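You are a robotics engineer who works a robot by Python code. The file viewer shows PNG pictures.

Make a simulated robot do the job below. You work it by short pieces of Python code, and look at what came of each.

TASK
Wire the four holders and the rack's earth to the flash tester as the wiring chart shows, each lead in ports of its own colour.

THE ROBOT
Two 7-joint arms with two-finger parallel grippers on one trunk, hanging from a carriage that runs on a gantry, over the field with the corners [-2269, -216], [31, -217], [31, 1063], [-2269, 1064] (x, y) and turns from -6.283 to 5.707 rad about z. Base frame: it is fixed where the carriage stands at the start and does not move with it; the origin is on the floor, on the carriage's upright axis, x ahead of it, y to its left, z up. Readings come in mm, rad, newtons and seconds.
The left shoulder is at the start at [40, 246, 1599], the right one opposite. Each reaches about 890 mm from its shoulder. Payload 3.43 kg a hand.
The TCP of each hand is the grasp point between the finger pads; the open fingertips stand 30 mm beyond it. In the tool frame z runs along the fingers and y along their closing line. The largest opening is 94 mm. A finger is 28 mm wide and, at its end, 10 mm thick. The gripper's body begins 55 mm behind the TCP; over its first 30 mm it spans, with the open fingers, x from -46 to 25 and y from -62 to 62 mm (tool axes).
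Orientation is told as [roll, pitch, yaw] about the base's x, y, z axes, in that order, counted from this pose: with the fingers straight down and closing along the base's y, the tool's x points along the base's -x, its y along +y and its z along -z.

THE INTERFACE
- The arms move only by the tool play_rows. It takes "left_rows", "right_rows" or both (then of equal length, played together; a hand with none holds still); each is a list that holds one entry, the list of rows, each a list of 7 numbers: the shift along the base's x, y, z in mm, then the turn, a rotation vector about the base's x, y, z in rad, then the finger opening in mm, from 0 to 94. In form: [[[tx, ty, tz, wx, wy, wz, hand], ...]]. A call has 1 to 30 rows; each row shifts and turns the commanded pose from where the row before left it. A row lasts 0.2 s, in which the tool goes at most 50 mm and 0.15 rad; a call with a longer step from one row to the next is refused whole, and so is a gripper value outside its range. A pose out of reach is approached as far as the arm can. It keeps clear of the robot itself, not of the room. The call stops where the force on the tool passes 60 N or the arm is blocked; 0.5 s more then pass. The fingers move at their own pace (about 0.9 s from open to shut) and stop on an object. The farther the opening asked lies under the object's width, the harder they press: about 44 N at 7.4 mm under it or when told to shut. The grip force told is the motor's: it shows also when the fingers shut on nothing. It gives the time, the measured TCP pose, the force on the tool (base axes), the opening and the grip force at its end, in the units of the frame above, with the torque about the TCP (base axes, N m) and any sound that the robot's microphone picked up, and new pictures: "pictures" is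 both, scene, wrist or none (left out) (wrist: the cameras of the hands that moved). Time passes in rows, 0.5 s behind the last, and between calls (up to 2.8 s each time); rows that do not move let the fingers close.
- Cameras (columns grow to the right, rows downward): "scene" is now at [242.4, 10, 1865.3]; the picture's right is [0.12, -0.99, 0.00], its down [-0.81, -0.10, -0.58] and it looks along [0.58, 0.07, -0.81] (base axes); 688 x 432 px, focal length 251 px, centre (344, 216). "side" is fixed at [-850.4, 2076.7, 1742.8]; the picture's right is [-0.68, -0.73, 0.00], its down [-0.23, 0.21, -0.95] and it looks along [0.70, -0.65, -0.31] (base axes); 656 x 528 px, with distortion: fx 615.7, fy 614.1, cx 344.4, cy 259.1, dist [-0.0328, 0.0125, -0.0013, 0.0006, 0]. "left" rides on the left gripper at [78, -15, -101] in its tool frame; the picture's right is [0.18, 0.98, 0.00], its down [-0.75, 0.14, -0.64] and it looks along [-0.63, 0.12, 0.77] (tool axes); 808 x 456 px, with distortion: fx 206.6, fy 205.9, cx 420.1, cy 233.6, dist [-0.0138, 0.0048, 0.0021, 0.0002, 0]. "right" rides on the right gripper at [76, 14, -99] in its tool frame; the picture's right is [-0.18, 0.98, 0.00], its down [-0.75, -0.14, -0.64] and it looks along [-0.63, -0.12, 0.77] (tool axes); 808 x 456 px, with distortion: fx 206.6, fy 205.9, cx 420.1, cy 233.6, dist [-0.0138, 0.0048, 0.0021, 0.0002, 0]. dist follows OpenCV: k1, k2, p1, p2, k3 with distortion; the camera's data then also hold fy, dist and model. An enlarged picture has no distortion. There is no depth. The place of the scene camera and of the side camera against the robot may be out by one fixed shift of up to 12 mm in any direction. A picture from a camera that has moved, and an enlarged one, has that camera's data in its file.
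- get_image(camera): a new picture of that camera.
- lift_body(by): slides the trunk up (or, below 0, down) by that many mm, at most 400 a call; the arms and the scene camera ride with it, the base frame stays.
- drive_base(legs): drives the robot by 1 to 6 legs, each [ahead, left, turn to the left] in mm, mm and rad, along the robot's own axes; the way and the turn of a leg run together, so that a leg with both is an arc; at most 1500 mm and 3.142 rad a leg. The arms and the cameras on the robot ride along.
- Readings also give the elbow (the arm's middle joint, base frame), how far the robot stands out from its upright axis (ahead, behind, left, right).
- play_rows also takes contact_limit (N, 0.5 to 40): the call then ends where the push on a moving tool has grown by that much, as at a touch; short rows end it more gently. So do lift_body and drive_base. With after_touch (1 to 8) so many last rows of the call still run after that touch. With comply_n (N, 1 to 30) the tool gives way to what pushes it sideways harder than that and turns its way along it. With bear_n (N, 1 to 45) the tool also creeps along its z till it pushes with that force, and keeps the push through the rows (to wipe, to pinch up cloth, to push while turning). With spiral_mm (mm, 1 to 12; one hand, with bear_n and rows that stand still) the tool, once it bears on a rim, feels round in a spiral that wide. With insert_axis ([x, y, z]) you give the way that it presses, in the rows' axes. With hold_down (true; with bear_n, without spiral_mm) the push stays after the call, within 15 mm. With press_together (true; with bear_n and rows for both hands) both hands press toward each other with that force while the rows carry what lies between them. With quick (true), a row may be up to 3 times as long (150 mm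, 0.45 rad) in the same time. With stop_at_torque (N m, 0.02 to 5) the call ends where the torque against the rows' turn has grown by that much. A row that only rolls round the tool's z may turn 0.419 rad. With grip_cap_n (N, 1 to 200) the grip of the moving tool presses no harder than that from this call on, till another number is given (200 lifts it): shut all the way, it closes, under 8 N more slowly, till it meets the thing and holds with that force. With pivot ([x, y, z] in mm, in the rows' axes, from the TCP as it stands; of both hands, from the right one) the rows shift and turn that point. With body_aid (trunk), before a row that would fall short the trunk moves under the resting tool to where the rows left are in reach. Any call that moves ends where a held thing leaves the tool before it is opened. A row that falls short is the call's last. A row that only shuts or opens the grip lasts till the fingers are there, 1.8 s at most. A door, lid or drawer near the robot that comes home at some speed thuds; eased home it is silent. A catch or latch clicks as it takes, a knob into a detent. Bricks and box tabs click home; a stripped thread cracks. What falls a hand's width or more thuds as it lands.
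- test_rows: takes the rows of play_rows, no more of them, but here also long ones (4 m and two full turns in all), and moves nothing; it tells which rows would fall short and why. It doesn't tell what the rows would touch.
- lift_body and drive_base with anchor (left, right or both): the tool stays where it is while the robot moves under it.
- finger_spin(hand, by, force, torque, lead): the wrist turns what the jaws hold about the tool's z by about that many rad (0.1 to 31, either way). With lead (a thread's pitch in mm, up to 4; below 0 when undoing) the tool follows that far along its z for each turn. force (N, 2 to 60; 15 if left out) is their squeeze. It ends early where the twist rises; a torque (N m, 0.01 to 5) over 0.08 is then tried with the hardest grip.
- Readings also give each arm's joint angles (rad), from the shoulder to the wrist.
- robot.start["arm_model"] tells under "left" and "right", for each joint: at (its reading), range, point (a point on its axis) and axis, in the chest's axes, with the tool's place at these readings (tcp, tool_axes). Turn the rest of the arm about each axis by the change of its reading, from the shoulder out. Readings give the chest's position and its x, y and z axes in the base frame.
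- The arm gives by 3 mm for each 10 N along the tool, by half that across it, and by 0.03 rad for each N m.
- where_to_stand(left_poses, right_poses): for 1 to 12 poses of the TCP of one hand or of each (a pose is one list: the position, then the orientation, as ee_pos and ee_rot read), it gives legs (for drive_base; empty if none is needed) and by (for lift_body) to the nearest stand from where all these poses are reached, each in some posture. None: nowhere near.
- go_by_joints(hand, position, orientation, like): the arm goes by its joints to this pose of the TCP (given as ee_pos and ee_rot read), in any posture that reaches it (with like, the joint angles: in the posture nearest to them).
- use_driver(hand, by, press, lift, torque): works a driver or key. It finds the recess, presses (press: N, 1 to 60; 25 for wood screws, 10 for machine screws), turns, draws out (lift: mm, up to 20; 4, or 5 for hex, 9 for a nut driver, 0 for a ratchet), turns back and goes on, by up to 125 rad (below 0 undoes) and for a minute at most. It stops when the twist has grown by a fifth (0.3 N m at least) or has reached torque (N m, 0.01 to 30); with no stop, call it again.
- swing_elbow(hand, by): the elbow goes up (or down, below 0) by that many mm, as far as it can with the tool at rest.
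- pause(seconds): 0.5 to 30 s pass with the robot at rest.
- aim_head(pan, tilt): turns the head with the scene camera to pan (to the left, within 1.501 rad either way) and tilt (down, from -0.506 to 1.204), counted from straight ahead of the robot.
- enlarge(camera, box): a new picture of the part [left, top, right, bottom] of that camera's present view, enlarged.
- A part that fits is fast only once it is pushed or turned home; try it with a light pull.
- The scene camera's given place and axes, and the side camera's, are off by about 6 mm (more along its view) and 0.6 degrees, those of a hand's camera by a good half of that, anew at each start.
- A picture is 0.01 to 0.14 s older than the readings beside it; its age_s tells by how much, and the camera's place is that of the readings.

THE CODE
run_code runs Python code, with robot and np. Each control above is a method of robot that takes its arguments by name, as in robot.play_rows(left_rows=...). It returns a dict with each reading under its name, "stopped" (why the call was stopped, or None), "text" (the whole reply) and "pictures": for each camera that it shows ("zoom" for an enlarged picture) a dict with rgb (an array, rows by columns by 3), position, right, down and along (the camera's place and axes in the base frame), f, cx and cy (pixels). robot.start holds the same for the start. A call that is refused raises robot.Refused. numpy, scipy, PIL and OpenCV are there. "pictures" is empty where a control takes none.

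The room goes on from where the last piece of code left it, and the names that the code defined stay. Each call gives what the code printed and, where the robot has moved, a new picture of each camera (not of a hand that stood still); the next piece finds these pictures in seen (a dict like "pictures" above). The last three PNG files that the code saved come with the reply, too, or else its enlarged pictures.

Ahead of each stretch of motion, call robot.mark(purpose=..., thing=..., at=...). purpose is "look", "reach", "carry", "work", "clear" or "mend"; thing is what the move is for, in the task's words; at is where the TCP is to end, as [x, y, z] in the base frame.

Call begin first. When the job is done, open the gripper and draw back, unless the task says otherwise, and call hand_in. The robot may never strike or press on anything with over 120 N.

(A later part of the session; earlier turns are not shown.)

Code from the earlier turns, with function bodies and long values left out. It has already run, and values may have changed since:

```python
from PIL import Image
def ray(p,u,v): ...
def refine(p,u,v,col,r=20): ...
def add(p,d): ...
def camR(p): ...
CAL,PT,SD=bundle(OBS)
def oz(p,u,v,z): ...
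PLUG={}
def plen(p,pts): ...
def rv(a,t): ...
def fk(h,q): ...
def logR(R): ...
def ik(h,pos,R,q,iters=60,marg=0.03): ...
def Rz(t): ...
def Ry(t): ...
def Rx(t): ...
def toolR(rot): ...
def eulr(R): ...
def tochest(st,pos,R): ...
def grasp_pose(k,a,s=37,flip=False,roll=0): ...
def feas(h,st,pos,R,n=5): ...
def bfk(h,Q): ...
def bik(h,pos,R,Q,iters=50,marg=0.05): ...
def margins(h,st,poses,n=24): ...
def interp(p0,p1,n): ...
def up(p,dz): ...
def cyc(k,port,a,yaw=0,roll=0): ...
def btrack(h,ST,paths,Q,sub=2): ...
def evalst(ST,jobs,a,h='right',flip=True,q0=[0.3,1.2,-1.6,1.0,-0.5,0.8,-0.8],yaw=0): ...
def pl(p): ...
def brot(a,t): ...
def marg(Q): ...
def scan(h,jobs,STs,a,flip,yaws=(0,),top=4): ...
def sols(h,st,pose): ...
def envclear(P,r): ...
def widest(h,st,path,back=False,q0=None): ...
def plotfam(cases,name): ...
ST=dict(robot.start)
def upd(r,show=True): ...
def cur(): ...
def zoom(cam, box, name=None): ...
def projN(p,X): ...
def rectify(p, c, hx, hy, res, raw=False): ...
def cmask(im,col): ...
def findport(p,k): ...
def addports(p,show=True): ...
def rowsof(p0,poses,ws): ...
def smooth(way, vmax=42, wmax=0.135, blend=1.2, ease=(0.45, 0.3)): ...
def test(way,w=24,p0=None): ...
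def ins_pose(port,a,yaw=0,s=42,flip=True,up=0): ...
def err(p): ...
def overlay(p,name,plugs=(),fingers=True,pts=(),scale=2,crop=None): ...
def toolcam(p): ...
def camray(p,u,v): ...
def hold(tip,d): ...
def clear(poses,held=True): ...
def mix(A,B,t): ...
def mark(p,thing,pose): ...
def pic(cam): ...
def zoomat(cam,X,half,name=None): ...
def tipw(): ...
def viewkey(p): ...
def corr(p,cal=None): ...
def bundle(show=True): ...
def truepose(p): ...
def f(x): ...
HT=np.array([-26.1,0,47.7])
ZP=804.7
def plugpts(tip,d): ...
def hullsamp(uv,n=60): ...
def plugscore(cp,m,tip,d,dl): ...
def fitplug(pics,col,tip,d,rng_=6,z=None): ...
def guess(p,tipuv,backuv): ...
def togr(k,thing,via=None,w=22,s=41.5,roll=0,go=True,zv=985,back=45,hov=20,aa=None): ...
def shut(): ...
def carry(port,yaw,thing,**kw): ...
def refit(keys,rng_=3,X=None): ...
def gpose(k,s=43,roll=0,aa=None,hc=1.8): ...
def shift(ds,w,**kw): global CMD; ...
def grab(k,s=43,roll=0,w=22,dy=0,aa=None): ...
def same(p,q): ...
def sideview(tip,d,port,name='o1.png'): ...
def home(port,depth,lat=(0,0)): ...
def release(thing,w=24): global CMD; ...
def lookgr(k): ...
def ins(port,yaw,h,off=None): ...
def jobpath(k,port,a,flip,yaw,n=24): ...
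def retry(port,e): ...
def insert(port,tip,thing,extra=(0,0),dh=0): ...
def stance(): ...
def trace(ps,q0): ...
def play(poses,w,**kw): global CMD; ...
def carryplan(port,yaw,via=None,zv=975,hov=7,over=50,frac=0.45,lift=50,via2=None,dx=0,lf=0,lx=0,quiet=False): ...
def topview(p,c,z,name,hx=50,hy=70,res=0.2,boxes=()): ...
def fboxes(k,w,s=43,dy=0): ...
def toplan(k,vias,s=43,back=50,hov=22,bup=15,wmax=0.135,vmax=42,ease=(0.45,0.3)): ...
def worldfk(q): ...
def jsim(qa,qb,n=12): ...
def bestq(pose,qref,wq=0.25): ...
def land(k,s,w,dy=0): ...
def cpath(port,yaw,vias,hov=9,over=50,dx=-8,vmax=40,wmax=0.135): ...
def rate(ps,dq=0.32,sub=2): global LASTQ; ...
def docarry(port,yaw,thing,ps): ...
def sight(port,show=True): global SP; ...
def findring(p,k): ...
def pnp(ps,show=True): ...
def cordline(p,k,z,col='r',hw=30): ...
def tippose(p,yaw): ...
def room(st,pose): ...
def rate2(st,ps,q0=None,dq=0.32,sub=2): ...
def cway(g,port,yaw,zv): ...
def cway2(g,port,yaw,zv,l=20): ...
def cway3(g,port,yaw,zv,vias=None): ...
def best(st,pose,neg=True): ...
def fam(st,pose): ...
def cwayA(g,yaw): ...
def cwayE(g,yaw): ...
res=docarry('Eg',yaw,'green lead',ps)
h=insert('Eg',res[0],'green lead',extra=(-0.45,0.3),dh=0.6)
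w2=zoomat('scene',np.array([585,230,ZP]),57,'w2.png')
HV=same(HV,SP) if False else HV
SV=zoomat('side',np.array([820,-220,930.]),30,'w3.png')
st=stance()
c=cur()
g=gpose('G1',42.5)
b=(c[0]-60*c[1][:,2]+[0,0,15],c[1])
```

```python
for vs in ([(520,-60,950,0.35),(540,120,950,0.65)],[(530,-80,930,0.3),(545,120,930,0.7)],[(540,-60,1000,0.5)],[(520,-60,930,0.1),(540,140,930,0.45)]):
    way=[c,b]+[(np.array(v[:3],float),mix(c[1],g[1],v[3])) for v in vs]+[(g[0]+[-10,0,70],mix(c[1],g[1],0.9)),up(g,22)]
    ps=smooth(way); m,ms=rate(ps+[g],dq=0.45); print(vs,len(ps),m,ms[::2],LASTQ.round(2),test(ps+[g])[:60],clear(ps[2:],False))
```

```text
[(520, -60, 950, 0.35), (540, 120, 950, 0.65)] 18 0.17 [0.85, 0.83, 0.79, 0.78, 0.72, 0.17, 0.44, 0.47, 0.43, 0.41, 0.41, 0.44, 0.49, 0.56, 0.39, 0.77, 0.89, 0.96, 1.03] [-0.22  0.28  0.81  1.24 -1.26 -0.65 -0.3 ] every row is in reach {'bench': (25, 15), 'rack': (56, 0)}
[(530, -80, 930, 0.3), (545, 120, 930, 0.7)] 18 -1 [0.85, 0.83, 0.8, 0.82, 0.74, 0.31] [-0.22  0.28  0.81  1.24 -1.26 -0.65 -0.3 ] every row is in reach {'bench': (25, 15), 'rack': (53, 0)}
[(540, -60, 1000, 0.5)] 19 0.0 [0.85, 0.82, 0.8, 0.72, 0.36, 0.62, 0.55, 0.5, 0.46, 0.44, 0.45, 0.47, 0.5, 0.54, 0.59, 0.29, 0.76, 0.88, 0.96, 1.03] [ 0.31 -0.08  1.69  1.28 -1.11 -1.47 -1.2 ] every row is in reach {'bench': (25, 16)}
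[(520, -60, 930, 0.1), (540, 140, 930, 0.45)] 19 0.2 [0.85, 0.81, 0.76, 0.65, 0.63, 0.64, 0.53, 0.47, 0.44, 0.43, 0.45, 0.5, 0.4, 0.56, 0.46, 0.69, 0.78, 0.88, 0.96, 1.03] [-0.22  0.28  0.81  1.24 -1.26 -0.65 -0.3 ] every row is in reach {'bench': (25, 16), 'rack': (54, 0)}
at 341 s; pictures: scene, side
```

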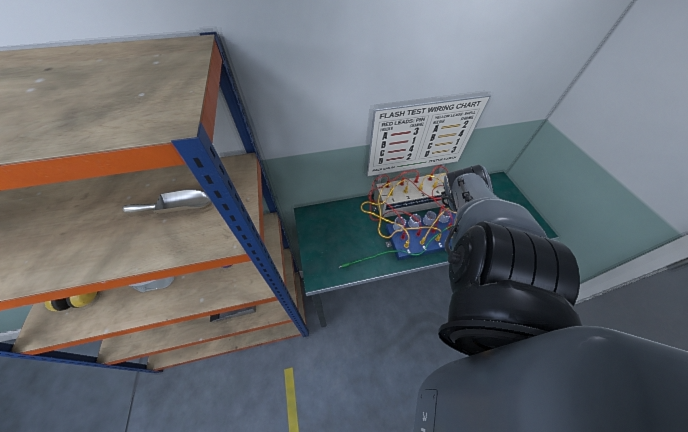

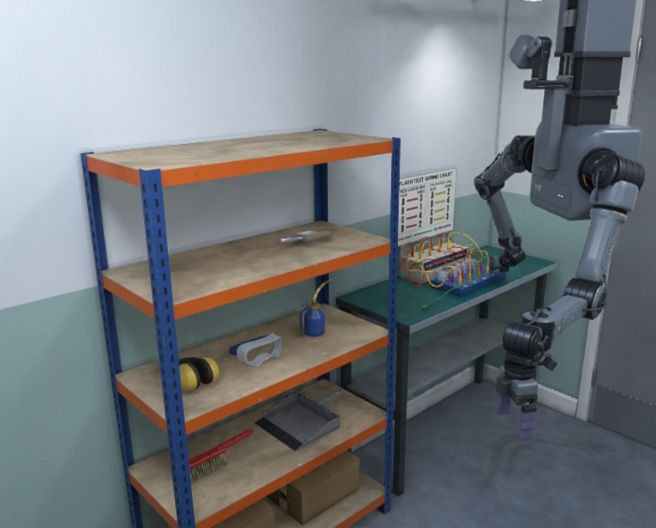

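```python
vs=[(520,-60,935,0.1),(540,140,935,0.45)]
way=[c,b]+[(np.array(v[:3],float),mix(c[1],g[1],v[3])) for v in vs]+[(g[0]+[-10,0,70],mix(c[1],g[1],0.9)),up(g,22)]
ps=smooth(way); t=test(ps+[up(g,-4)]); print(t)
if t=='every row is in reach':
    mark('reach','green lead',g); play(ps,22); print(err(ps[-1]),ST['right_elbow']); lookgr('G1')
    CV=zoomat('scene',np.array([820,-220,930.]),30,'w2.png')
```

```text
every row is in reach
t 345.2 stop None pos [591.6, 268.6, 856.2] rot [-0.003, -0.525, 1.68] F [0.8, -0.6, 0.8] w 22.3 0.1 
  q [0.326, 1.356, -1.506, 1.527, 0.04, 0.136, 0.967] chest [26.7, 267.3, 1449.5]
(array([-0.58,  1.19,  0.72]), array([ 1.68, -2.43, -3.99])) [553.4, 37.4, 1353.5]
hand plug [589.35 314.23 804.7 ] deg -83.7 score 0.72
scene plug [587.55 312.75 804.7 ] deg -84.7 score 0.32
at 345 s; pictures: scene, right, side, o1.png, w2.png
```

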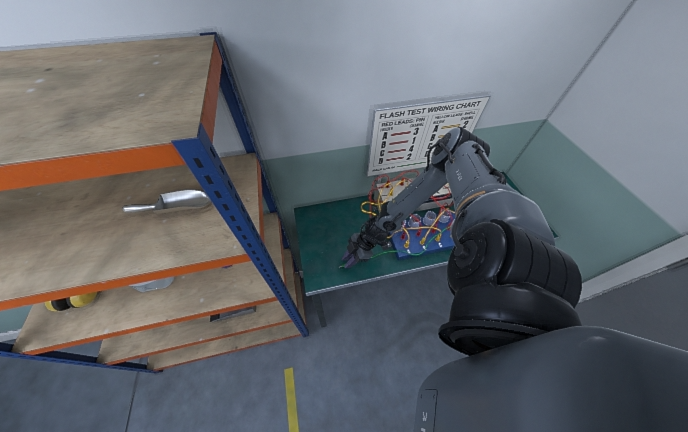

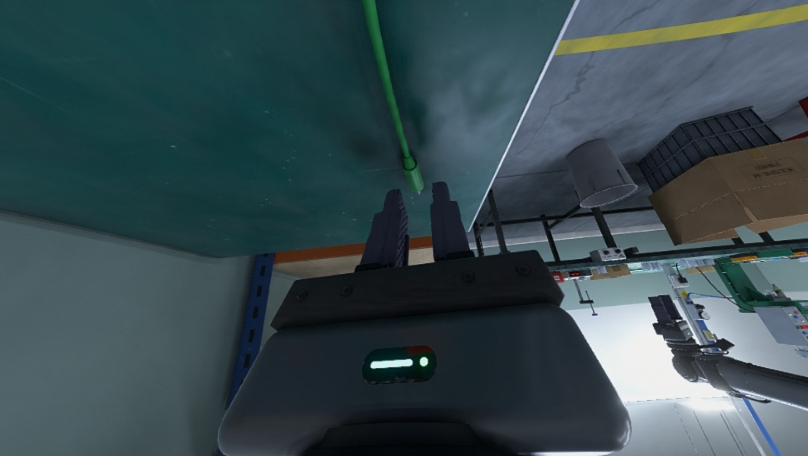

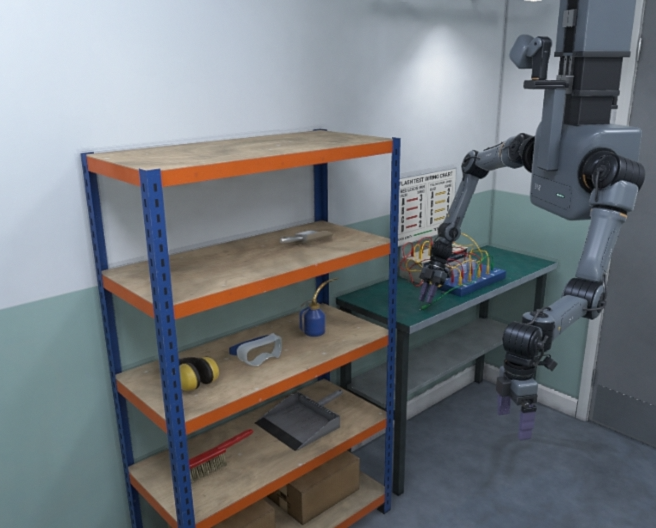

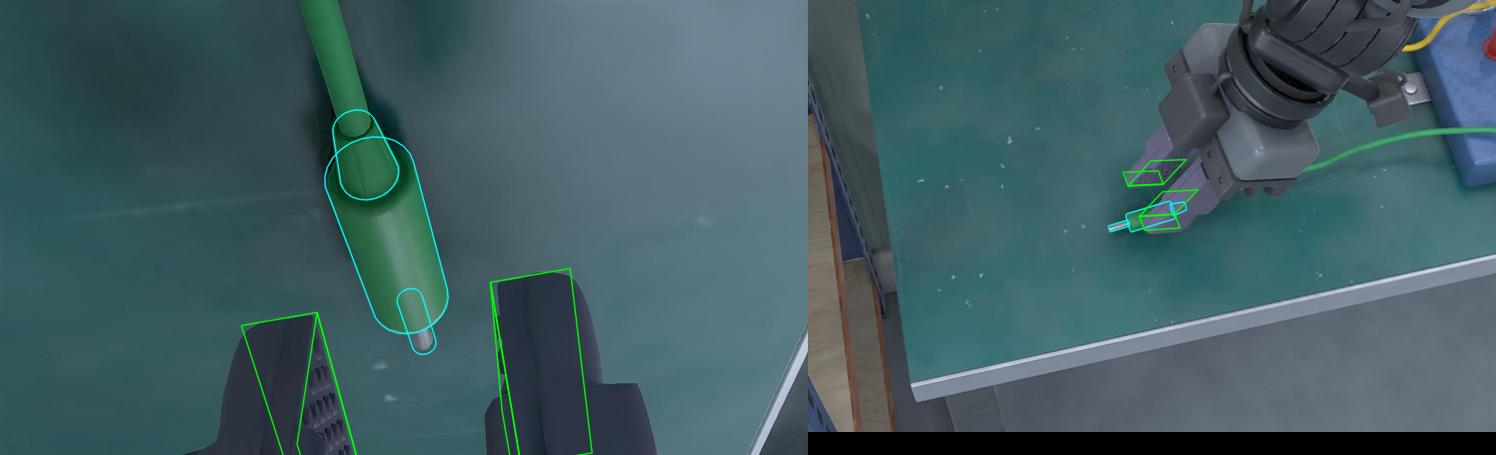

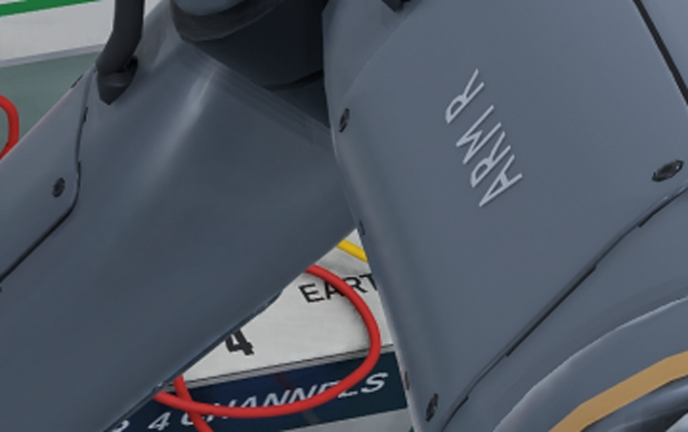

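```python
def tricord(pa,A,pb,B):
    pa=corr(pa); pb=corr(pb); B=np.array(B,float); t=np.linspace(0,len(B)-1,400); Bd=np.c_[np.interp(t,range(len(B)),B[:,0]),np.interp(t,range(len(B)),B[:,1])]
    rb=[ray(pb,*x) for x in Bd]; out=[]
    for u,v in A:
        o,d=ray(pa,u,v); sg=[];X=[]
        for o2,d2 in rb:
            n=np.cross(d,d2); sg.append((o2-o)@n/np.linalg.norm(n)); s=np.cross(o2-o,d2)@n/(n@n); X.append(o+s*d)
        sg=np.array(sg); i=np.nonzero(sg[:-1]*sg[1:]<0)[0]
        out.append([X[j].round().tolist() for j in i] if len(i) else ['~',X[np.abs(sg).argmin()].round().tolist(),round(float(np.abs(sg).min()),1)])
    return out
print('Tg check',projN(corr(SV),PT['Tg']),projN(corr(HV),PT['Tg']))
for nm,A,B in (('3y',[(250,261),(290,280),(330,298),(380,310),(430,315),(480,310),(510,308),(516,325)],[(230,0),(280,10),(340,25),(400,38),(470,45),(520,43),(570,28),(620,8),(660,5),(690,35),(690,100),(665,165)]),
 ('4y',[(400,183),(470,220),(530,275),(580,350),(612,420)],[(470,-60),(505,0),(540,55),(600,170),(650,250),(685,320),(670,375),(620,396)]),
 ('red',[(300,385),(380,375),(412,352),(380,335),(320,330),(270,340)],[(100,297),(190,292),(300,250),(400,185),(432,130),(410,100),(370,95),(300,130),(230,190),(195,260),(195,310)])):
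    print(nm)
    for a_,o_ in zip(A,tricord(SV,A,HV,B)): print('  ',a_,o_)
```

```text
Tg check [301.17 318.76] [397.71  74.01]
3y
   (250, 261) ['~', [847.0, -200.0, 930.0], 3.5]
   (290, 280) [[835.0, -213.0, 921.0]]
   (330, 298) [[829.0, -235.0, 909.0]]
   (380, 310) [[820.0, -260.0, 901.0]]
   (430, 315) [[848.0, -337.0, 876.0]]
   (480, 310) [[810.0, -321.0, 890.0]]
   (510, 308) [[789.0, -312.0, 898.0]]
   (516, 325) [[790.0, -320.0, 888.0]]
4y
   (400, 183) ['~', [823.0, -274.0, 955.0], 34.4]
   (470, 220) ['~', [777.0, -261.0, 950.0], 18.0]
   (530, 275) [[737.0, -251.0, 936.0]]
   (580, 350) [[710.0, -251.0, 909.0]]
   (612, 420) [[693.0, -254.0, 881.0]]
red
   (300, 385) [[785.0, -157.0, 896.0], [801.0, -179.0, 888.0], [775.0, -143.0, 902.0]]
   (380, 375) ['~', [739.0, -150.0, 913.0], 0.5]
   (412, 352) [[723.0, -149.0, 926.0], [767.0, -211.0, 904.0], [731.0, -160.0, 922.0]]
   (380, 335) [[796.0, -227.0, 901.0], [757.0, -173.0, 921.0]]
   (320, 330) [[828.0, -228.0, 897.0], [801.0, -191.0, 910.0]]
   (270, 340) [[857.0, -232.0, 885.0], [821.0, -183.0, 903.0]]
at 345 s; pictures: none, as the robot has not moved
```

```python
oh=np.array([4.7,12.]); os_=np.array([0.6,0.8])
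print(projN(corr(HV),PT['4y']),projN(corr(SV),PT['4y']))
for nm,A,B in (('3y',[(250,261),(270,270),(290,280),(310,290),(330,298),(355,305),(380,310),(430,315),(480,310),(510,308),(516,325)],[(150,-25),(230,0),(280,10),(340,25),(400,38),(470,45),(520,43),(570,28),(620,8),(660,5),(690,35),(690,100),(665,165)]),
 ('4y',[(470,220),(530,275),(580,350),(612,420)],[(470,-60),(505,0),(540,55),(600,170),(650,250),(685,320),(670,375),(620,396)]),
 ('red',[(300,385),(380,375),(412,352),(380,335),(320,330),(270,340)],[(100,297),(190,292),(300,250),(400,185),(432,130),(410,100),(370,95),(300,130),(230,190),(195,260),(195,310)])):
    print(nm)
    for a_,o_ in zip(A,tricord(SV,np.array(A)+os_,HV,np.array(B)+oh)): print('  ',a_,o_)
p=zoomat('side',PT['Tg']+[0,0,10],12); Image.fromarray(p['rgb']).save('w3.png')
```

```text
[263.45 171.09] [244.4  350.54]
3y
   (250, 261) [[837.0, -188.0, 934.0]]
   (270, 270) [[832.0, -196.0, 929.0]]
   (290, 280) [[830.0, -208.0, 923.0]]
   (310, 290) [[827.0, -219.0, 916.0]]
   (330, 298) [[823.0, -228.0, 912.0]]
   (355, 305) [[817.0, -238.0, 908.0]]
   (380, 310) [[811.0, -248.0, 905.0]]
   (430, 315) [[802.0, -273.0, 899.0], [822.0, -302.0, 889.0], [833.0, -316.0, 884.0]]
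   (480, 310) [[800.0, -306.0, 895.0]]
   (510, 308) [[783.0, -305.0, 900.0]]
   (516, 325) [[788.0, -318.0, 888.0]]
4y
   (470, 220) ['~', [776.0, -261.0, 950.0], 19.6]
   (530, 275) [[737.0, -251.0, 936.0]]
   (580, 350) [[709.0, -251.0, 908.0]]
   (612, 420) [[693.0, -253.0, 880.0]]
red
   (300, 385) [[771.0, -138.0, 903.0], [819.0, -204.0, 878.0], [775.0, -144.0, 901.0]]
   (380, 375) [[739.0, -150.0, 912.0]]
   (412, 352) [[720.0, -144.0, 928.0], [770.0, -215.0, 902.0], [731.0, -160.0, 922.0]]
   (380, 335) [[795.0, -226.0, 901.0], [760.0, -178.0, 919.0]]
   (320, 330) [[822.0, -220.0, 899.0], [813.0, -208.0, 903.0]]
   (270, 340) [[852.0, -226.0, 887.0], [827.0, -192.0, 899.0]]
at 345 s; pictures: w3.png
```

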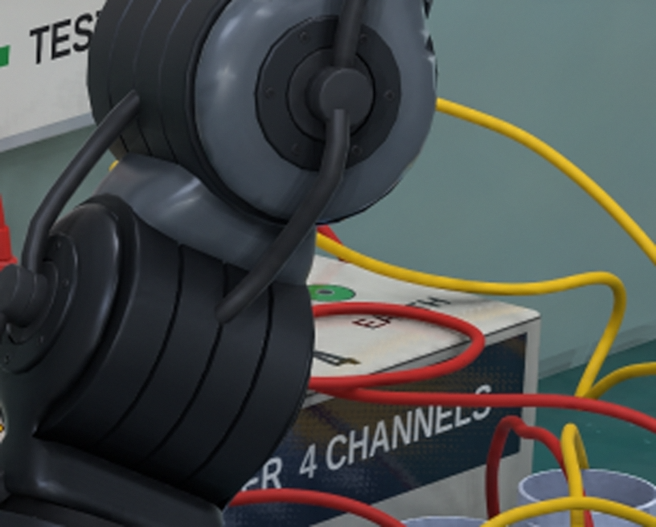

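```python
ok=grab('G1',s=43); print(ok,PLUG['G1'])
c=cur()
def cwayT(g,yaw,hov=12):
    hv=ins('Tg',yaw,hov)
    return smooth([g,(g[0]+[0,0,30],mix(g[1],hv[1],0.04)),(g[0]+[-15,-45,90],mix(g[1],hv[1],0.3)),(np.array([545,40,985.]),mix(g[1],hv[1],0.7)),(np.array([560,-200,1030.]),hv[1]),(np.array([700,-255,1060.]),hv[1]),(hv[0]+[0,0,100],hv[1]),hv],vmax=44,blend=0.9)
for yaw in (-0.2,-0.35,-0.5):
    ps=cwayT(c,yaw); m,ms=rate(ps+[ins('Tg',yaw,-14)],dq=0.45); print(yaw,len(ps),m,ms[::3],clear(ps[1:-2]),test(ps+[ins('Tg',yaw,-18)],0))
print([(p[0]+p[1]@HT).round() for p in ps])
```

```text
plug [589.36 314.29 804.7 ] deg -83.7 score 0.72
t 347.9 stop stopped in row 11 (right hand): the force on the tool changed by as much as was asked; the commanded pose now lies on the row's line, as far along as the tool got pos [591.9, 265.4, 833.4] rot [-0.004, -0.523, 1.681] F [0.4, -1.4, 0.0] w 22.3 0.3 
  q [0.307, 1.292, -1.506, 1.438, 0.056, 0.161, 0.962] chest [26.7, 267.3, 1449.5]
err (array([-2.55, -2.02, -0.08]), array([-0.21, -3.51, -2.35]))
t 348.6 stop None pos [592.2, 265.4, 833.6] rot [-0.005, -0.523, 1.681] F [0.9, -0.5, 1.1] w 10.8 43.6 
  q [0.305, 1.293, -1.506, 1.438, 0.058, 0.159, 0.962] chest [26.8, 267.3, 1449.5]
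True (array([589.39, 313.01, 804.7 ]), array([ 0.11, -0.99,  0.  ]))
-0.2 26 0.13 [1.03, 0.86, 0.71, 0.44, 0.48, 0.43, 0.34, 0.34, 0.36, 0.2, 0.23, 0.26, 0.4, 0.46, 0.49, 0.53, 0.53, 0.66] {'bench': (41, 0), 'tester': (52, 22), 'chart': (56, 22)} every row is in reach
-0.35 25 0.14 [1.03, 0.85, 0.7, 0.43, 0.46, 0.4, 0.33, 0.34, 0.44, 0.15, 0.2, 0.31, 0.47, 0.53, 0.53, 0.58, 0.81, 0.65] {'bench': (43, 0), 'tester': (53, 21), 'chart': (53, 21)} every row is in reach
-0.5 25 0.16 [1.03, 0.85, 0.7, 0.42, 0.47, 0.41, 0.33, 0.33, 0.41, 0.49, 0.19, 0.31, 0.47, 0.54, 0.59, 0.6, 0.81, 0.74] {'bench': (43, 0), 'tester': (53, 21), 'chart': (50, 21)} every row is in reach
[array([587., 310., 823.]), array([584., 298., 841.]), array([580., 281., 854.]), array([576., 264., 868.]), array([573., 239., 879.]), array([569., 203., 889.]), array([565., 165., 898.]), array([561., 127., 908.]), array([558.,  88., 918.]), array([557.,  46., 930.]), array([560.,   0., 940.]), array([565., -46., 948.]), array([571., -91., 957.]), array([ 576., -137.,  967.]), array([ 582., -182.,  977.]), array([ 605., -219.,  987.]), array([ 643., -237.,  996.]), array([ 683., -252., 1005.]), array([ 724., -262., 1011.]), array([ 767., -256., 1013.]), array([ 808., -243., 1011.]), array([ 840., -233.,  988.]), array([ 843., -232.,  949.]), array([ 843., -232.,  923.]), array([ 843., -232.,  910.])]
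at 349 s; pictures: scene, right, side, w1.png
```

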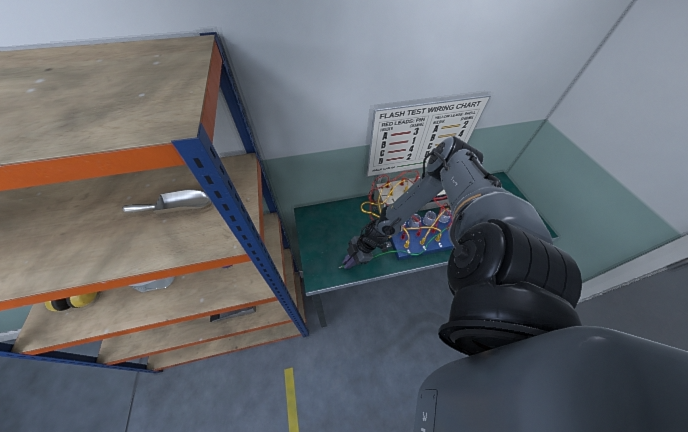

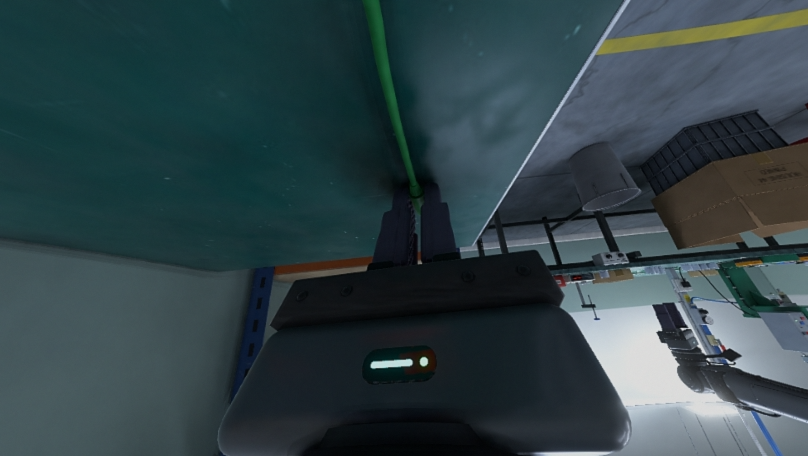

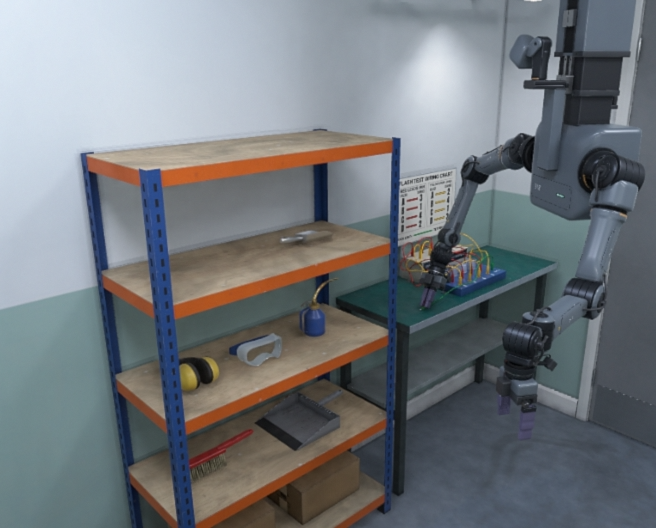

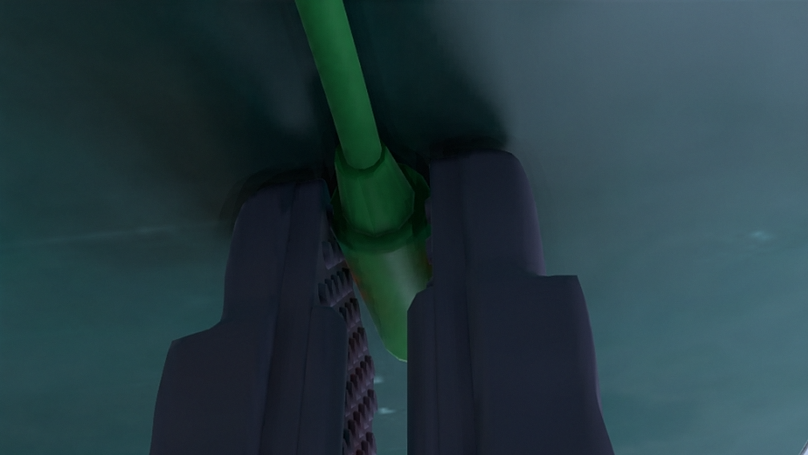

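```python
yaw=-0.35; hv=ins('Tg',yaw,12); hi=(hv[0]+[0,0,85],hv[1])
ps=smooth([c,(c[0]+[0,0,30],mix(c[1],hv[1],0.04)),(c[0]+[-30,-35,105],mix(c[1],hv[1],0.32)),(np.array([528,50,1000.]),mix(c[1],hv[1],0.75)),(np.array([550,-210,1035.]),hv[1]),(np.array([700,-260,1062.]),hv[1]),(hv[0]+[-25,-5,105],hv[1]),hi],vmax=42,blend=0.9)
t=test(ps+[hv,ins('Tg',yaw,-18)],0); print(len(ps),t,rate(ps,dq=0.45)[0],clear(ps[1:]))
if t=='every row is in reach':
    mark('carry','green lead',ins('Tg',yaw,-14)); play(ps,0); print(err(ps[-1]),ST['right_elbow'])
    zoomat('side',np.array([720,-180,930.]),55,'w3.png')
```

```text
25 right hand would fall short: row 16, 17 (row 16: joint 1, 5 at its end (1 is at the shoulder); short by 25.0 mm and 0.052 rad; another posture of the arm reaches the last pose; with body_aid the robot looks for a place from which the rows are in reach) 0.09 {'bench': (44, 0), 'chart': (53, 23)}
at 349 s; pictures: scene, side
```

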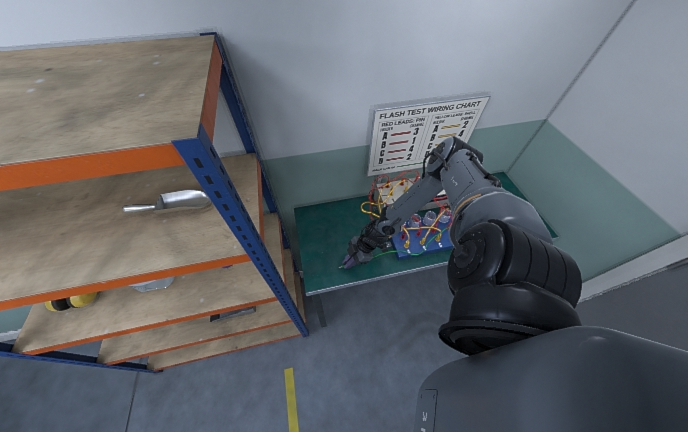

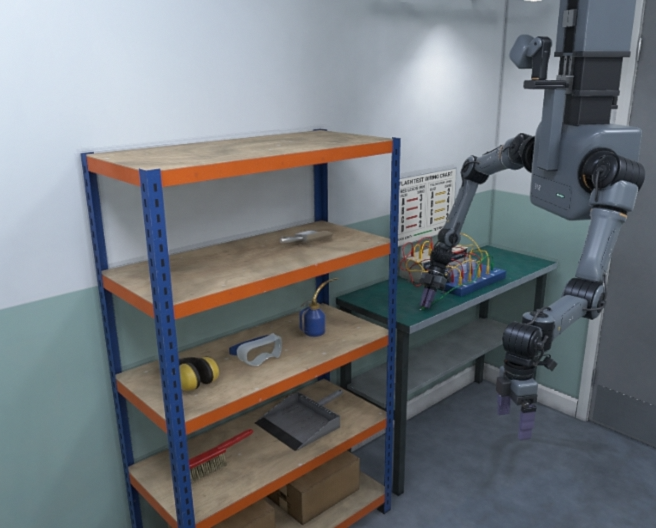

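```python
def pathT(f1,f2,f3,x2=555,y2=-200):
    return smooth([c,(c[0]+[0,0,30],mix(c[1],hv[1],0.04)),(c[0]+[-30,-35,105],mix(c[1],hv[1],0.3)),(np.array([535,50,1005.]),mix(c[1],hv[1],f1)),(np.array([x2,y2,1040.]),mix(c[1],hv[1],f2)),(np.array([700,-255,1065.]),mix(c[1],hv[1],f3)),(hv[0]+[-25,-5,105],hv[1]),hi],vmax=42,blend=0.9)
for f in ((0.55,0.75,0.92),(0.65,0.82,0.95),(0.45,0.65,0.88)):
    ps=pathT(*f); m,ms=rate(ps+[hv,ins('Tg',yaw,-14)],dq=0.45); print(f,len(ps),m,ms[::3],LASTQ.round(2),test(ps+[hv,ins('Tg',yaw,-18)],0)[:100])
```

```text
(0.55, 0.75, 0.92) 24 0.24 [1.03, 0.85, 0.67, 0.4, 0.39, 0.31, 0.31, 0.3, 0.38, 0.49, 0.5, 0.53, 0.58, 0.72, 0.71, 0.78, 0.71, 0.65] [-0.36  0.53  1.34  0.7  -0.2  -0.05 -2.7 ] every row is in reach
(0.65, 0.82, 0.95) 24 0.21 [1.03, 0.84, 0.66, 0.41, 0.39, 0.34, 0.25, 0.27, 0.36, 0.47, 0.39, 0.46, 0.47, 0.7, 0.81, 0.77, 0.71, 0.65] [-0.74  0.85  0.18  0.68  0.3  -0.11 -1.35] every row is in reach
(0.45, 0.65, 0.88) 23 0.17 [1.03, 0.84, 0.65, 0.38, 0.38, 0.32, 0.3, 0.35, 0.44, 0.57, 0.57, 0.64, 0.72, 0.7, 0.65, 0.56, 0.73] [-0.33  0.53  1.4   0.7  -0.22 -0.06 -2.78] every row is in reach
at 349 s; pictures: scene, side
```

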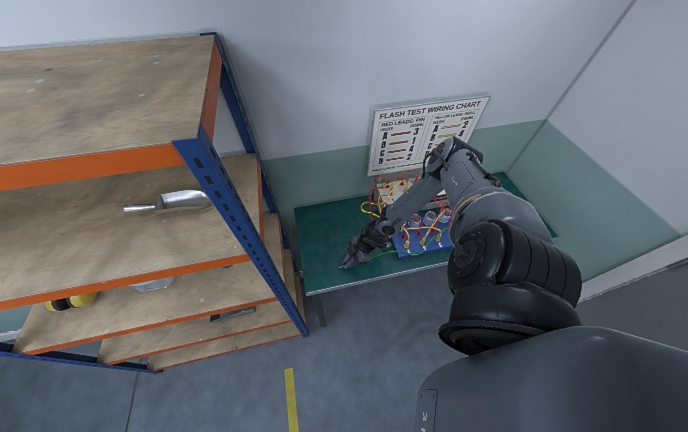

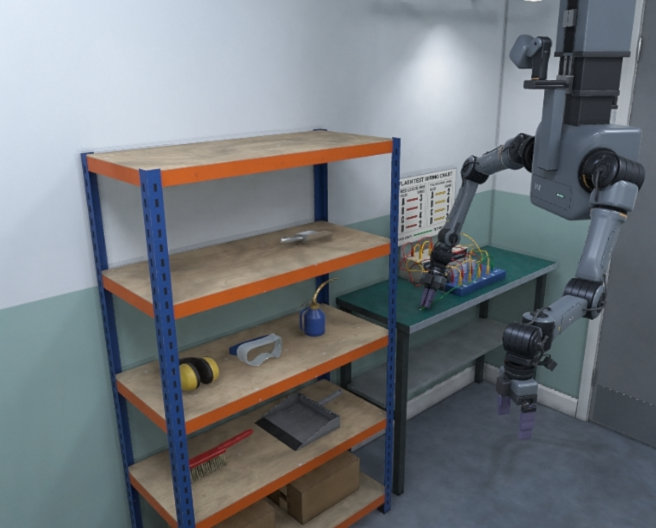

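```python
ps=pathT(0.58,0.77,0.93); t=test(ps+[hv,ins('Tg',yaw,-18)],0); print(t)
if t!='every row is in reach': ps=pathT(0.55,0.75,0.92)
mark('carry','green lead',ins('Tg',yaw,-14)); play(ps,0); print(err(ps[-1]),ST['right_elbow'])
zoomat('side',np.array([720,-180,930.]),55,'w3.png')
```

```text
every row is in reach
t 353.8 stop None pos [816.1, -217.7, 1042.6] rot [-0.006, 1.062, 2.78] F [-0.3, 0.8, 0.6] w 10.7 43.2 
  q [0.038, 1.607, -1.932, 1.169, 0.41, -0.644, -0.054] chest [27.4, 267.3, 1453.0]
(array([0.61, 4.38, 1.37]), array([ 1.8 , -3.57, -6.36])) [544.7, -8.6, 1436.4]
at 354 s; pictures: scene, right, side, w3.png
```

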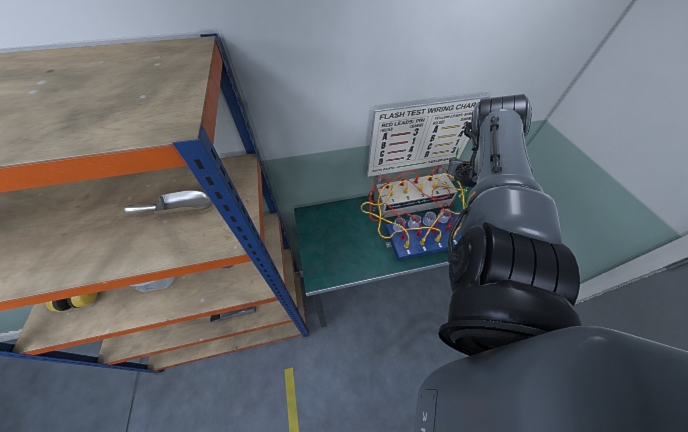

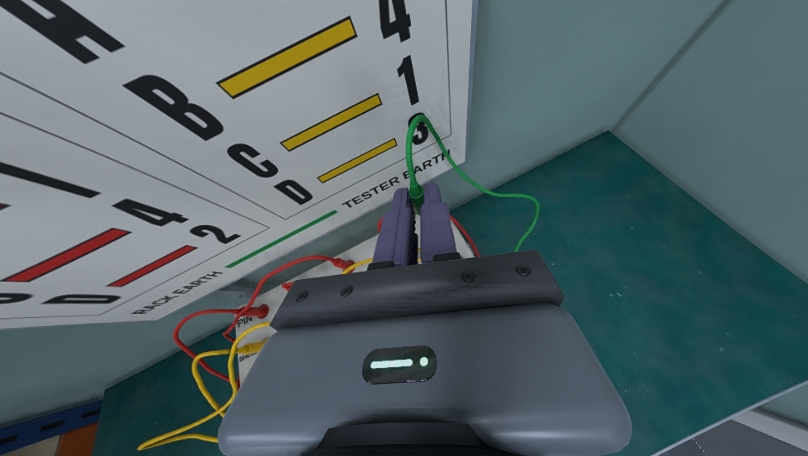

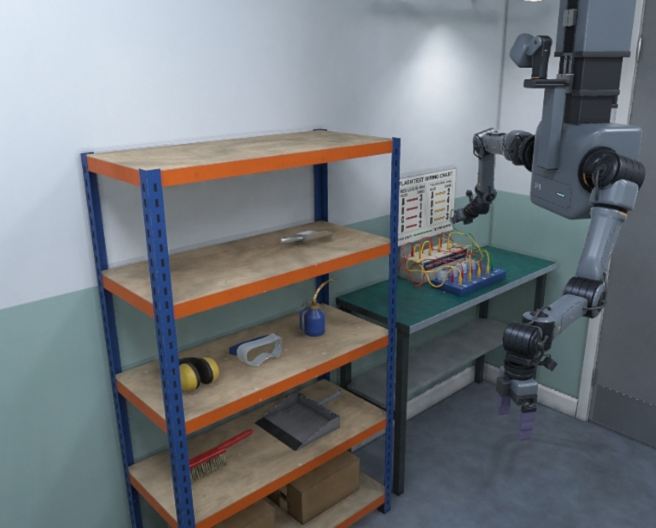

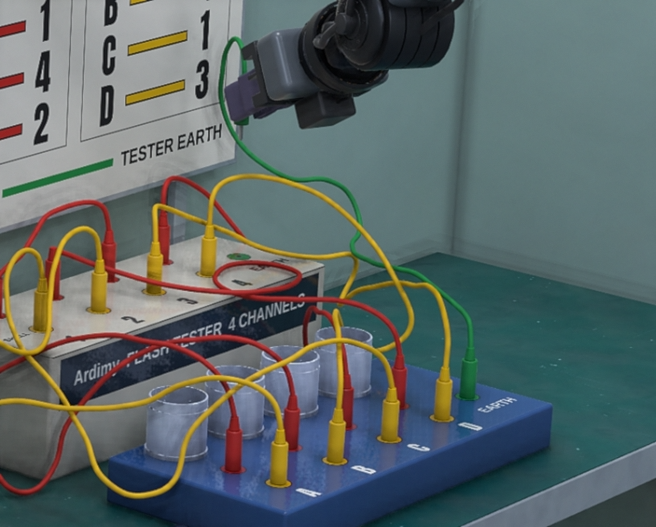

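```python
CMD=None; hv=ins('Tg',yaw,10); ps=smooth([cur(),hv],vmax=30); print(len(ps),test(ps,0))
play(ps,0); print(err(hv)); tip,d,_=sight('Tg'); sideview(tip,d,'Tg'); res=(tip,d)
zoomat('side',np.array([800,-230,930.]),30,'w3.png')
```

```text
5 every row is in reach
t 355.3 stop None pos [816.6, -225.4, 954.7] rot [0.003, 1.06, 2.8] F [0.4, -0.3, 0.4] w 10.7 44.0 
  q [-0.037, 1.332, -1.936, 0.836, 0.337, -0.62, 0.099] chest [26.1, 268.4, 1445.7]
(array([ 1.11, -3.32,  0.47]), array([-1.63, -0.18,  5.79]))
pnp ['1y', '2y', '1r', '2r', '3r', '4r'] [ 0.47  2.17 -0.37 -1.16 -1.05 -0.82] rms 0.17708028055523434
tip-port [-0.24 -3.33 10.04] axis [0. 0. 1.] true-read [-3.19  0.58 -0.47]
at 355 s; pictures: scene, right, side, o1.png, w3.png
```

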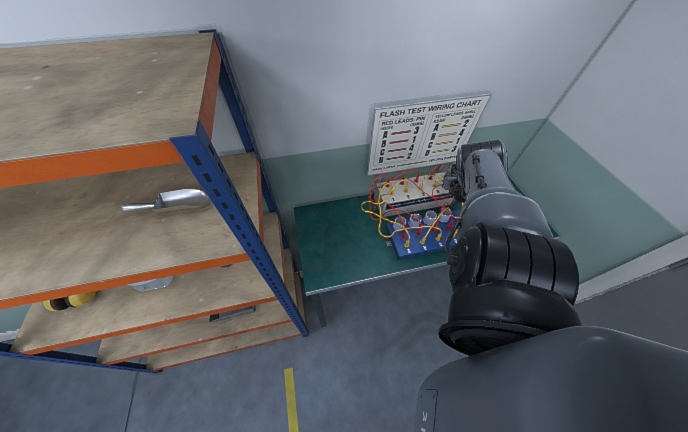

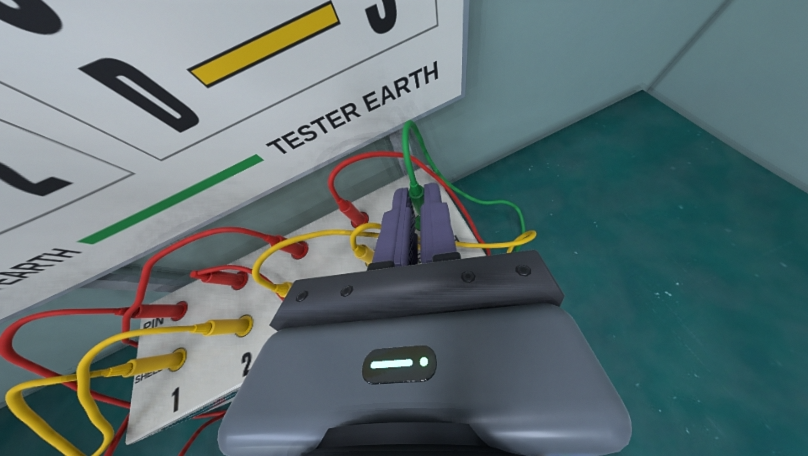

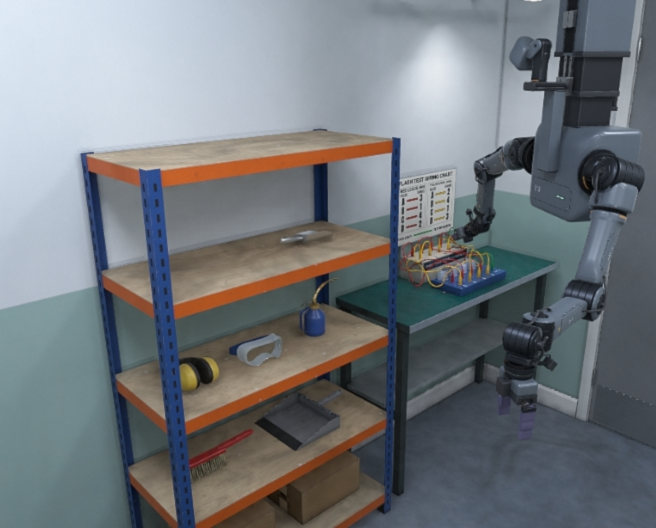

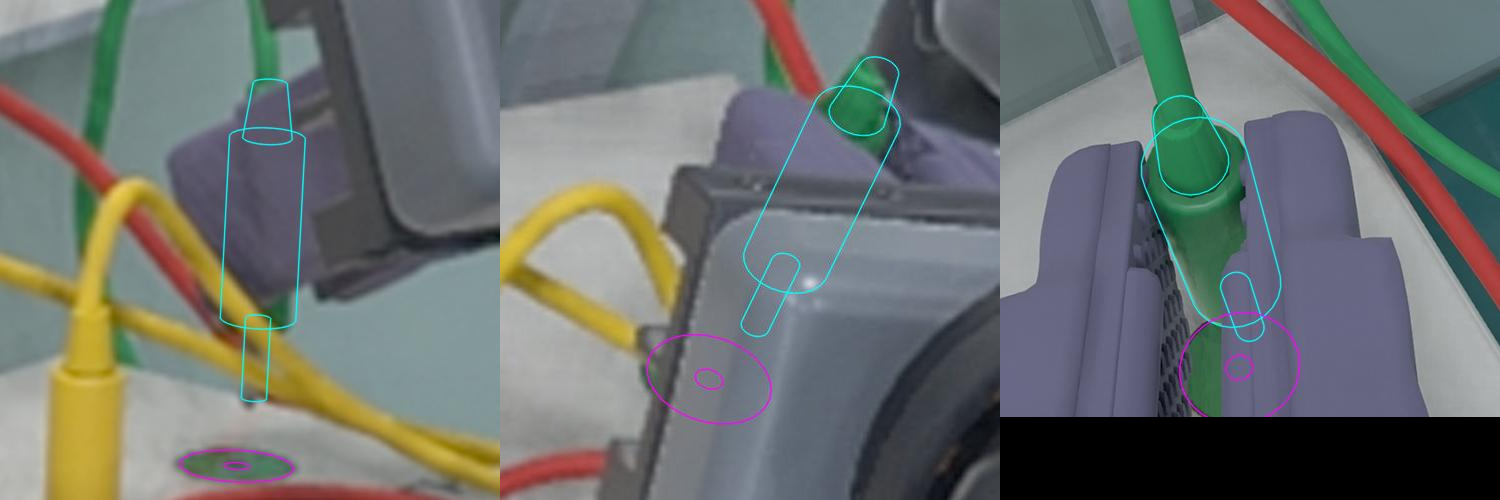

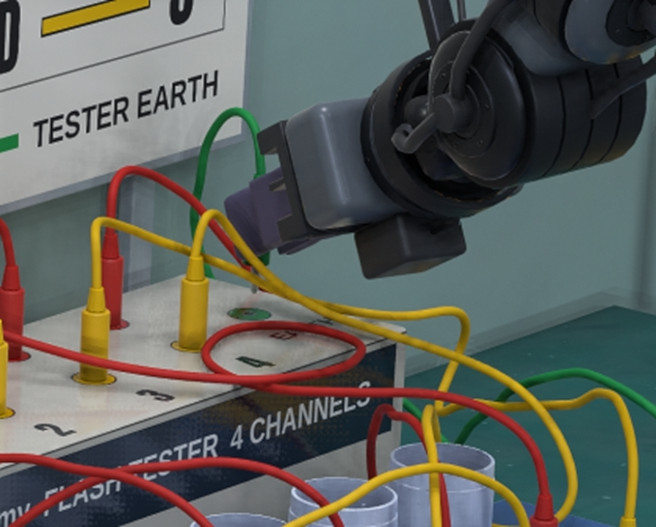

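```python
H1=same(zoom('right',[340,195,480,275],'w1.png'),SP)
S1=zoomat('side',PT['Tg']+[0,0,20],8); overlay(S1,'w3.png',[(tip,d)],fingers=False,pts=[PT['Tg']],scale=3,crop=(200,130,480,360))
C1=zoomat('scene',PT['Tg']+[0,0,20],20,'w2.png')
```

```text
at 355 s; pictures: w1.png, w3.png, w2.png
```

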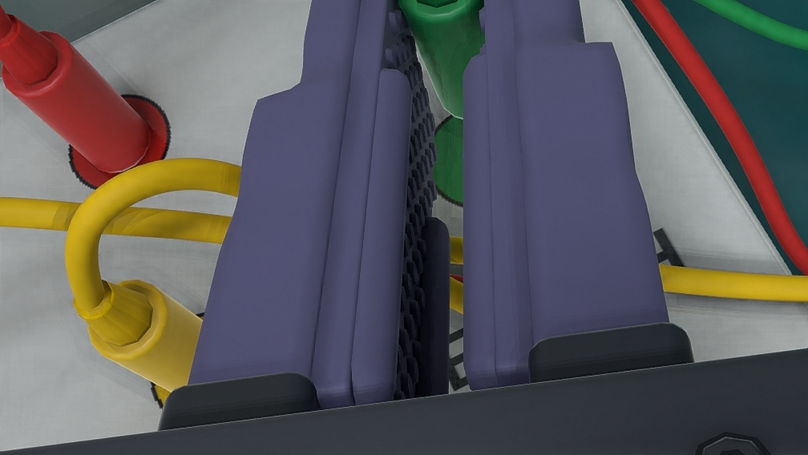

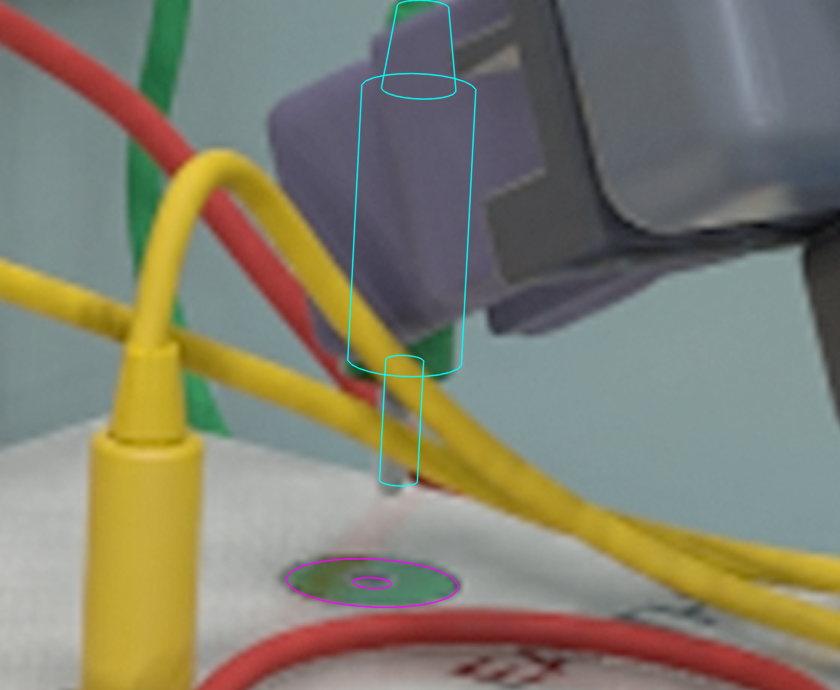

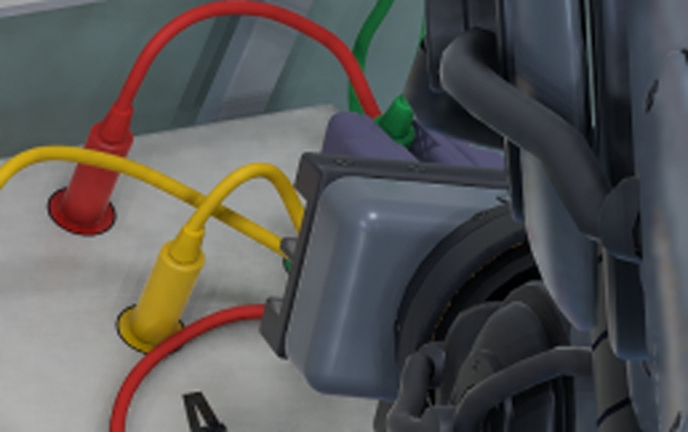

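```python
e=PT['Tg']-tip+[-0.8,0.1,0]; mark('work','green lead',(cur()[0]+e+[0,0,-14],0))
shift([(e[0]*0.5,e[1]*0.5,-3.2),(e[0]*0.4,e[1]*0.4,-2.8)],0)
tip,d,_=sight('Tg'); sideview(tip,d,'Tg')
S1=zoomat('side',PT['Tg']+[0,0,20],8); overlay(S1,'w3.png',[(tip,d)],fingers=False,pts=[PT['Tg']],scale=3,crop=(200,130,480,360))
```

```text
t 356.0 stop None pos [815.8, -222.3, 947.4] rot [0.005, 1.06, 2.8] F [0.0, -0.7, -0.6] w 10.7 43.8 
  q [-0.037, 1.312, -1.93, 0.815, 0.326, -0.618, 0.103] chest [26.0, 268.4, 1445.7]
pnp ['1y', '2y', '1r', '2r', '3r', '4r'] [ 1.12  2.46  0.06 -1.18 -0.   -1.63] rms 0.19572185944252102
tip-port [-0.4  -0.52  3.06] axis [-0.  0.  1.] true-read [-2.57  0.24 -0.15]
at 356 s; pictures: scene, right, side, o1.png, w3.png
```

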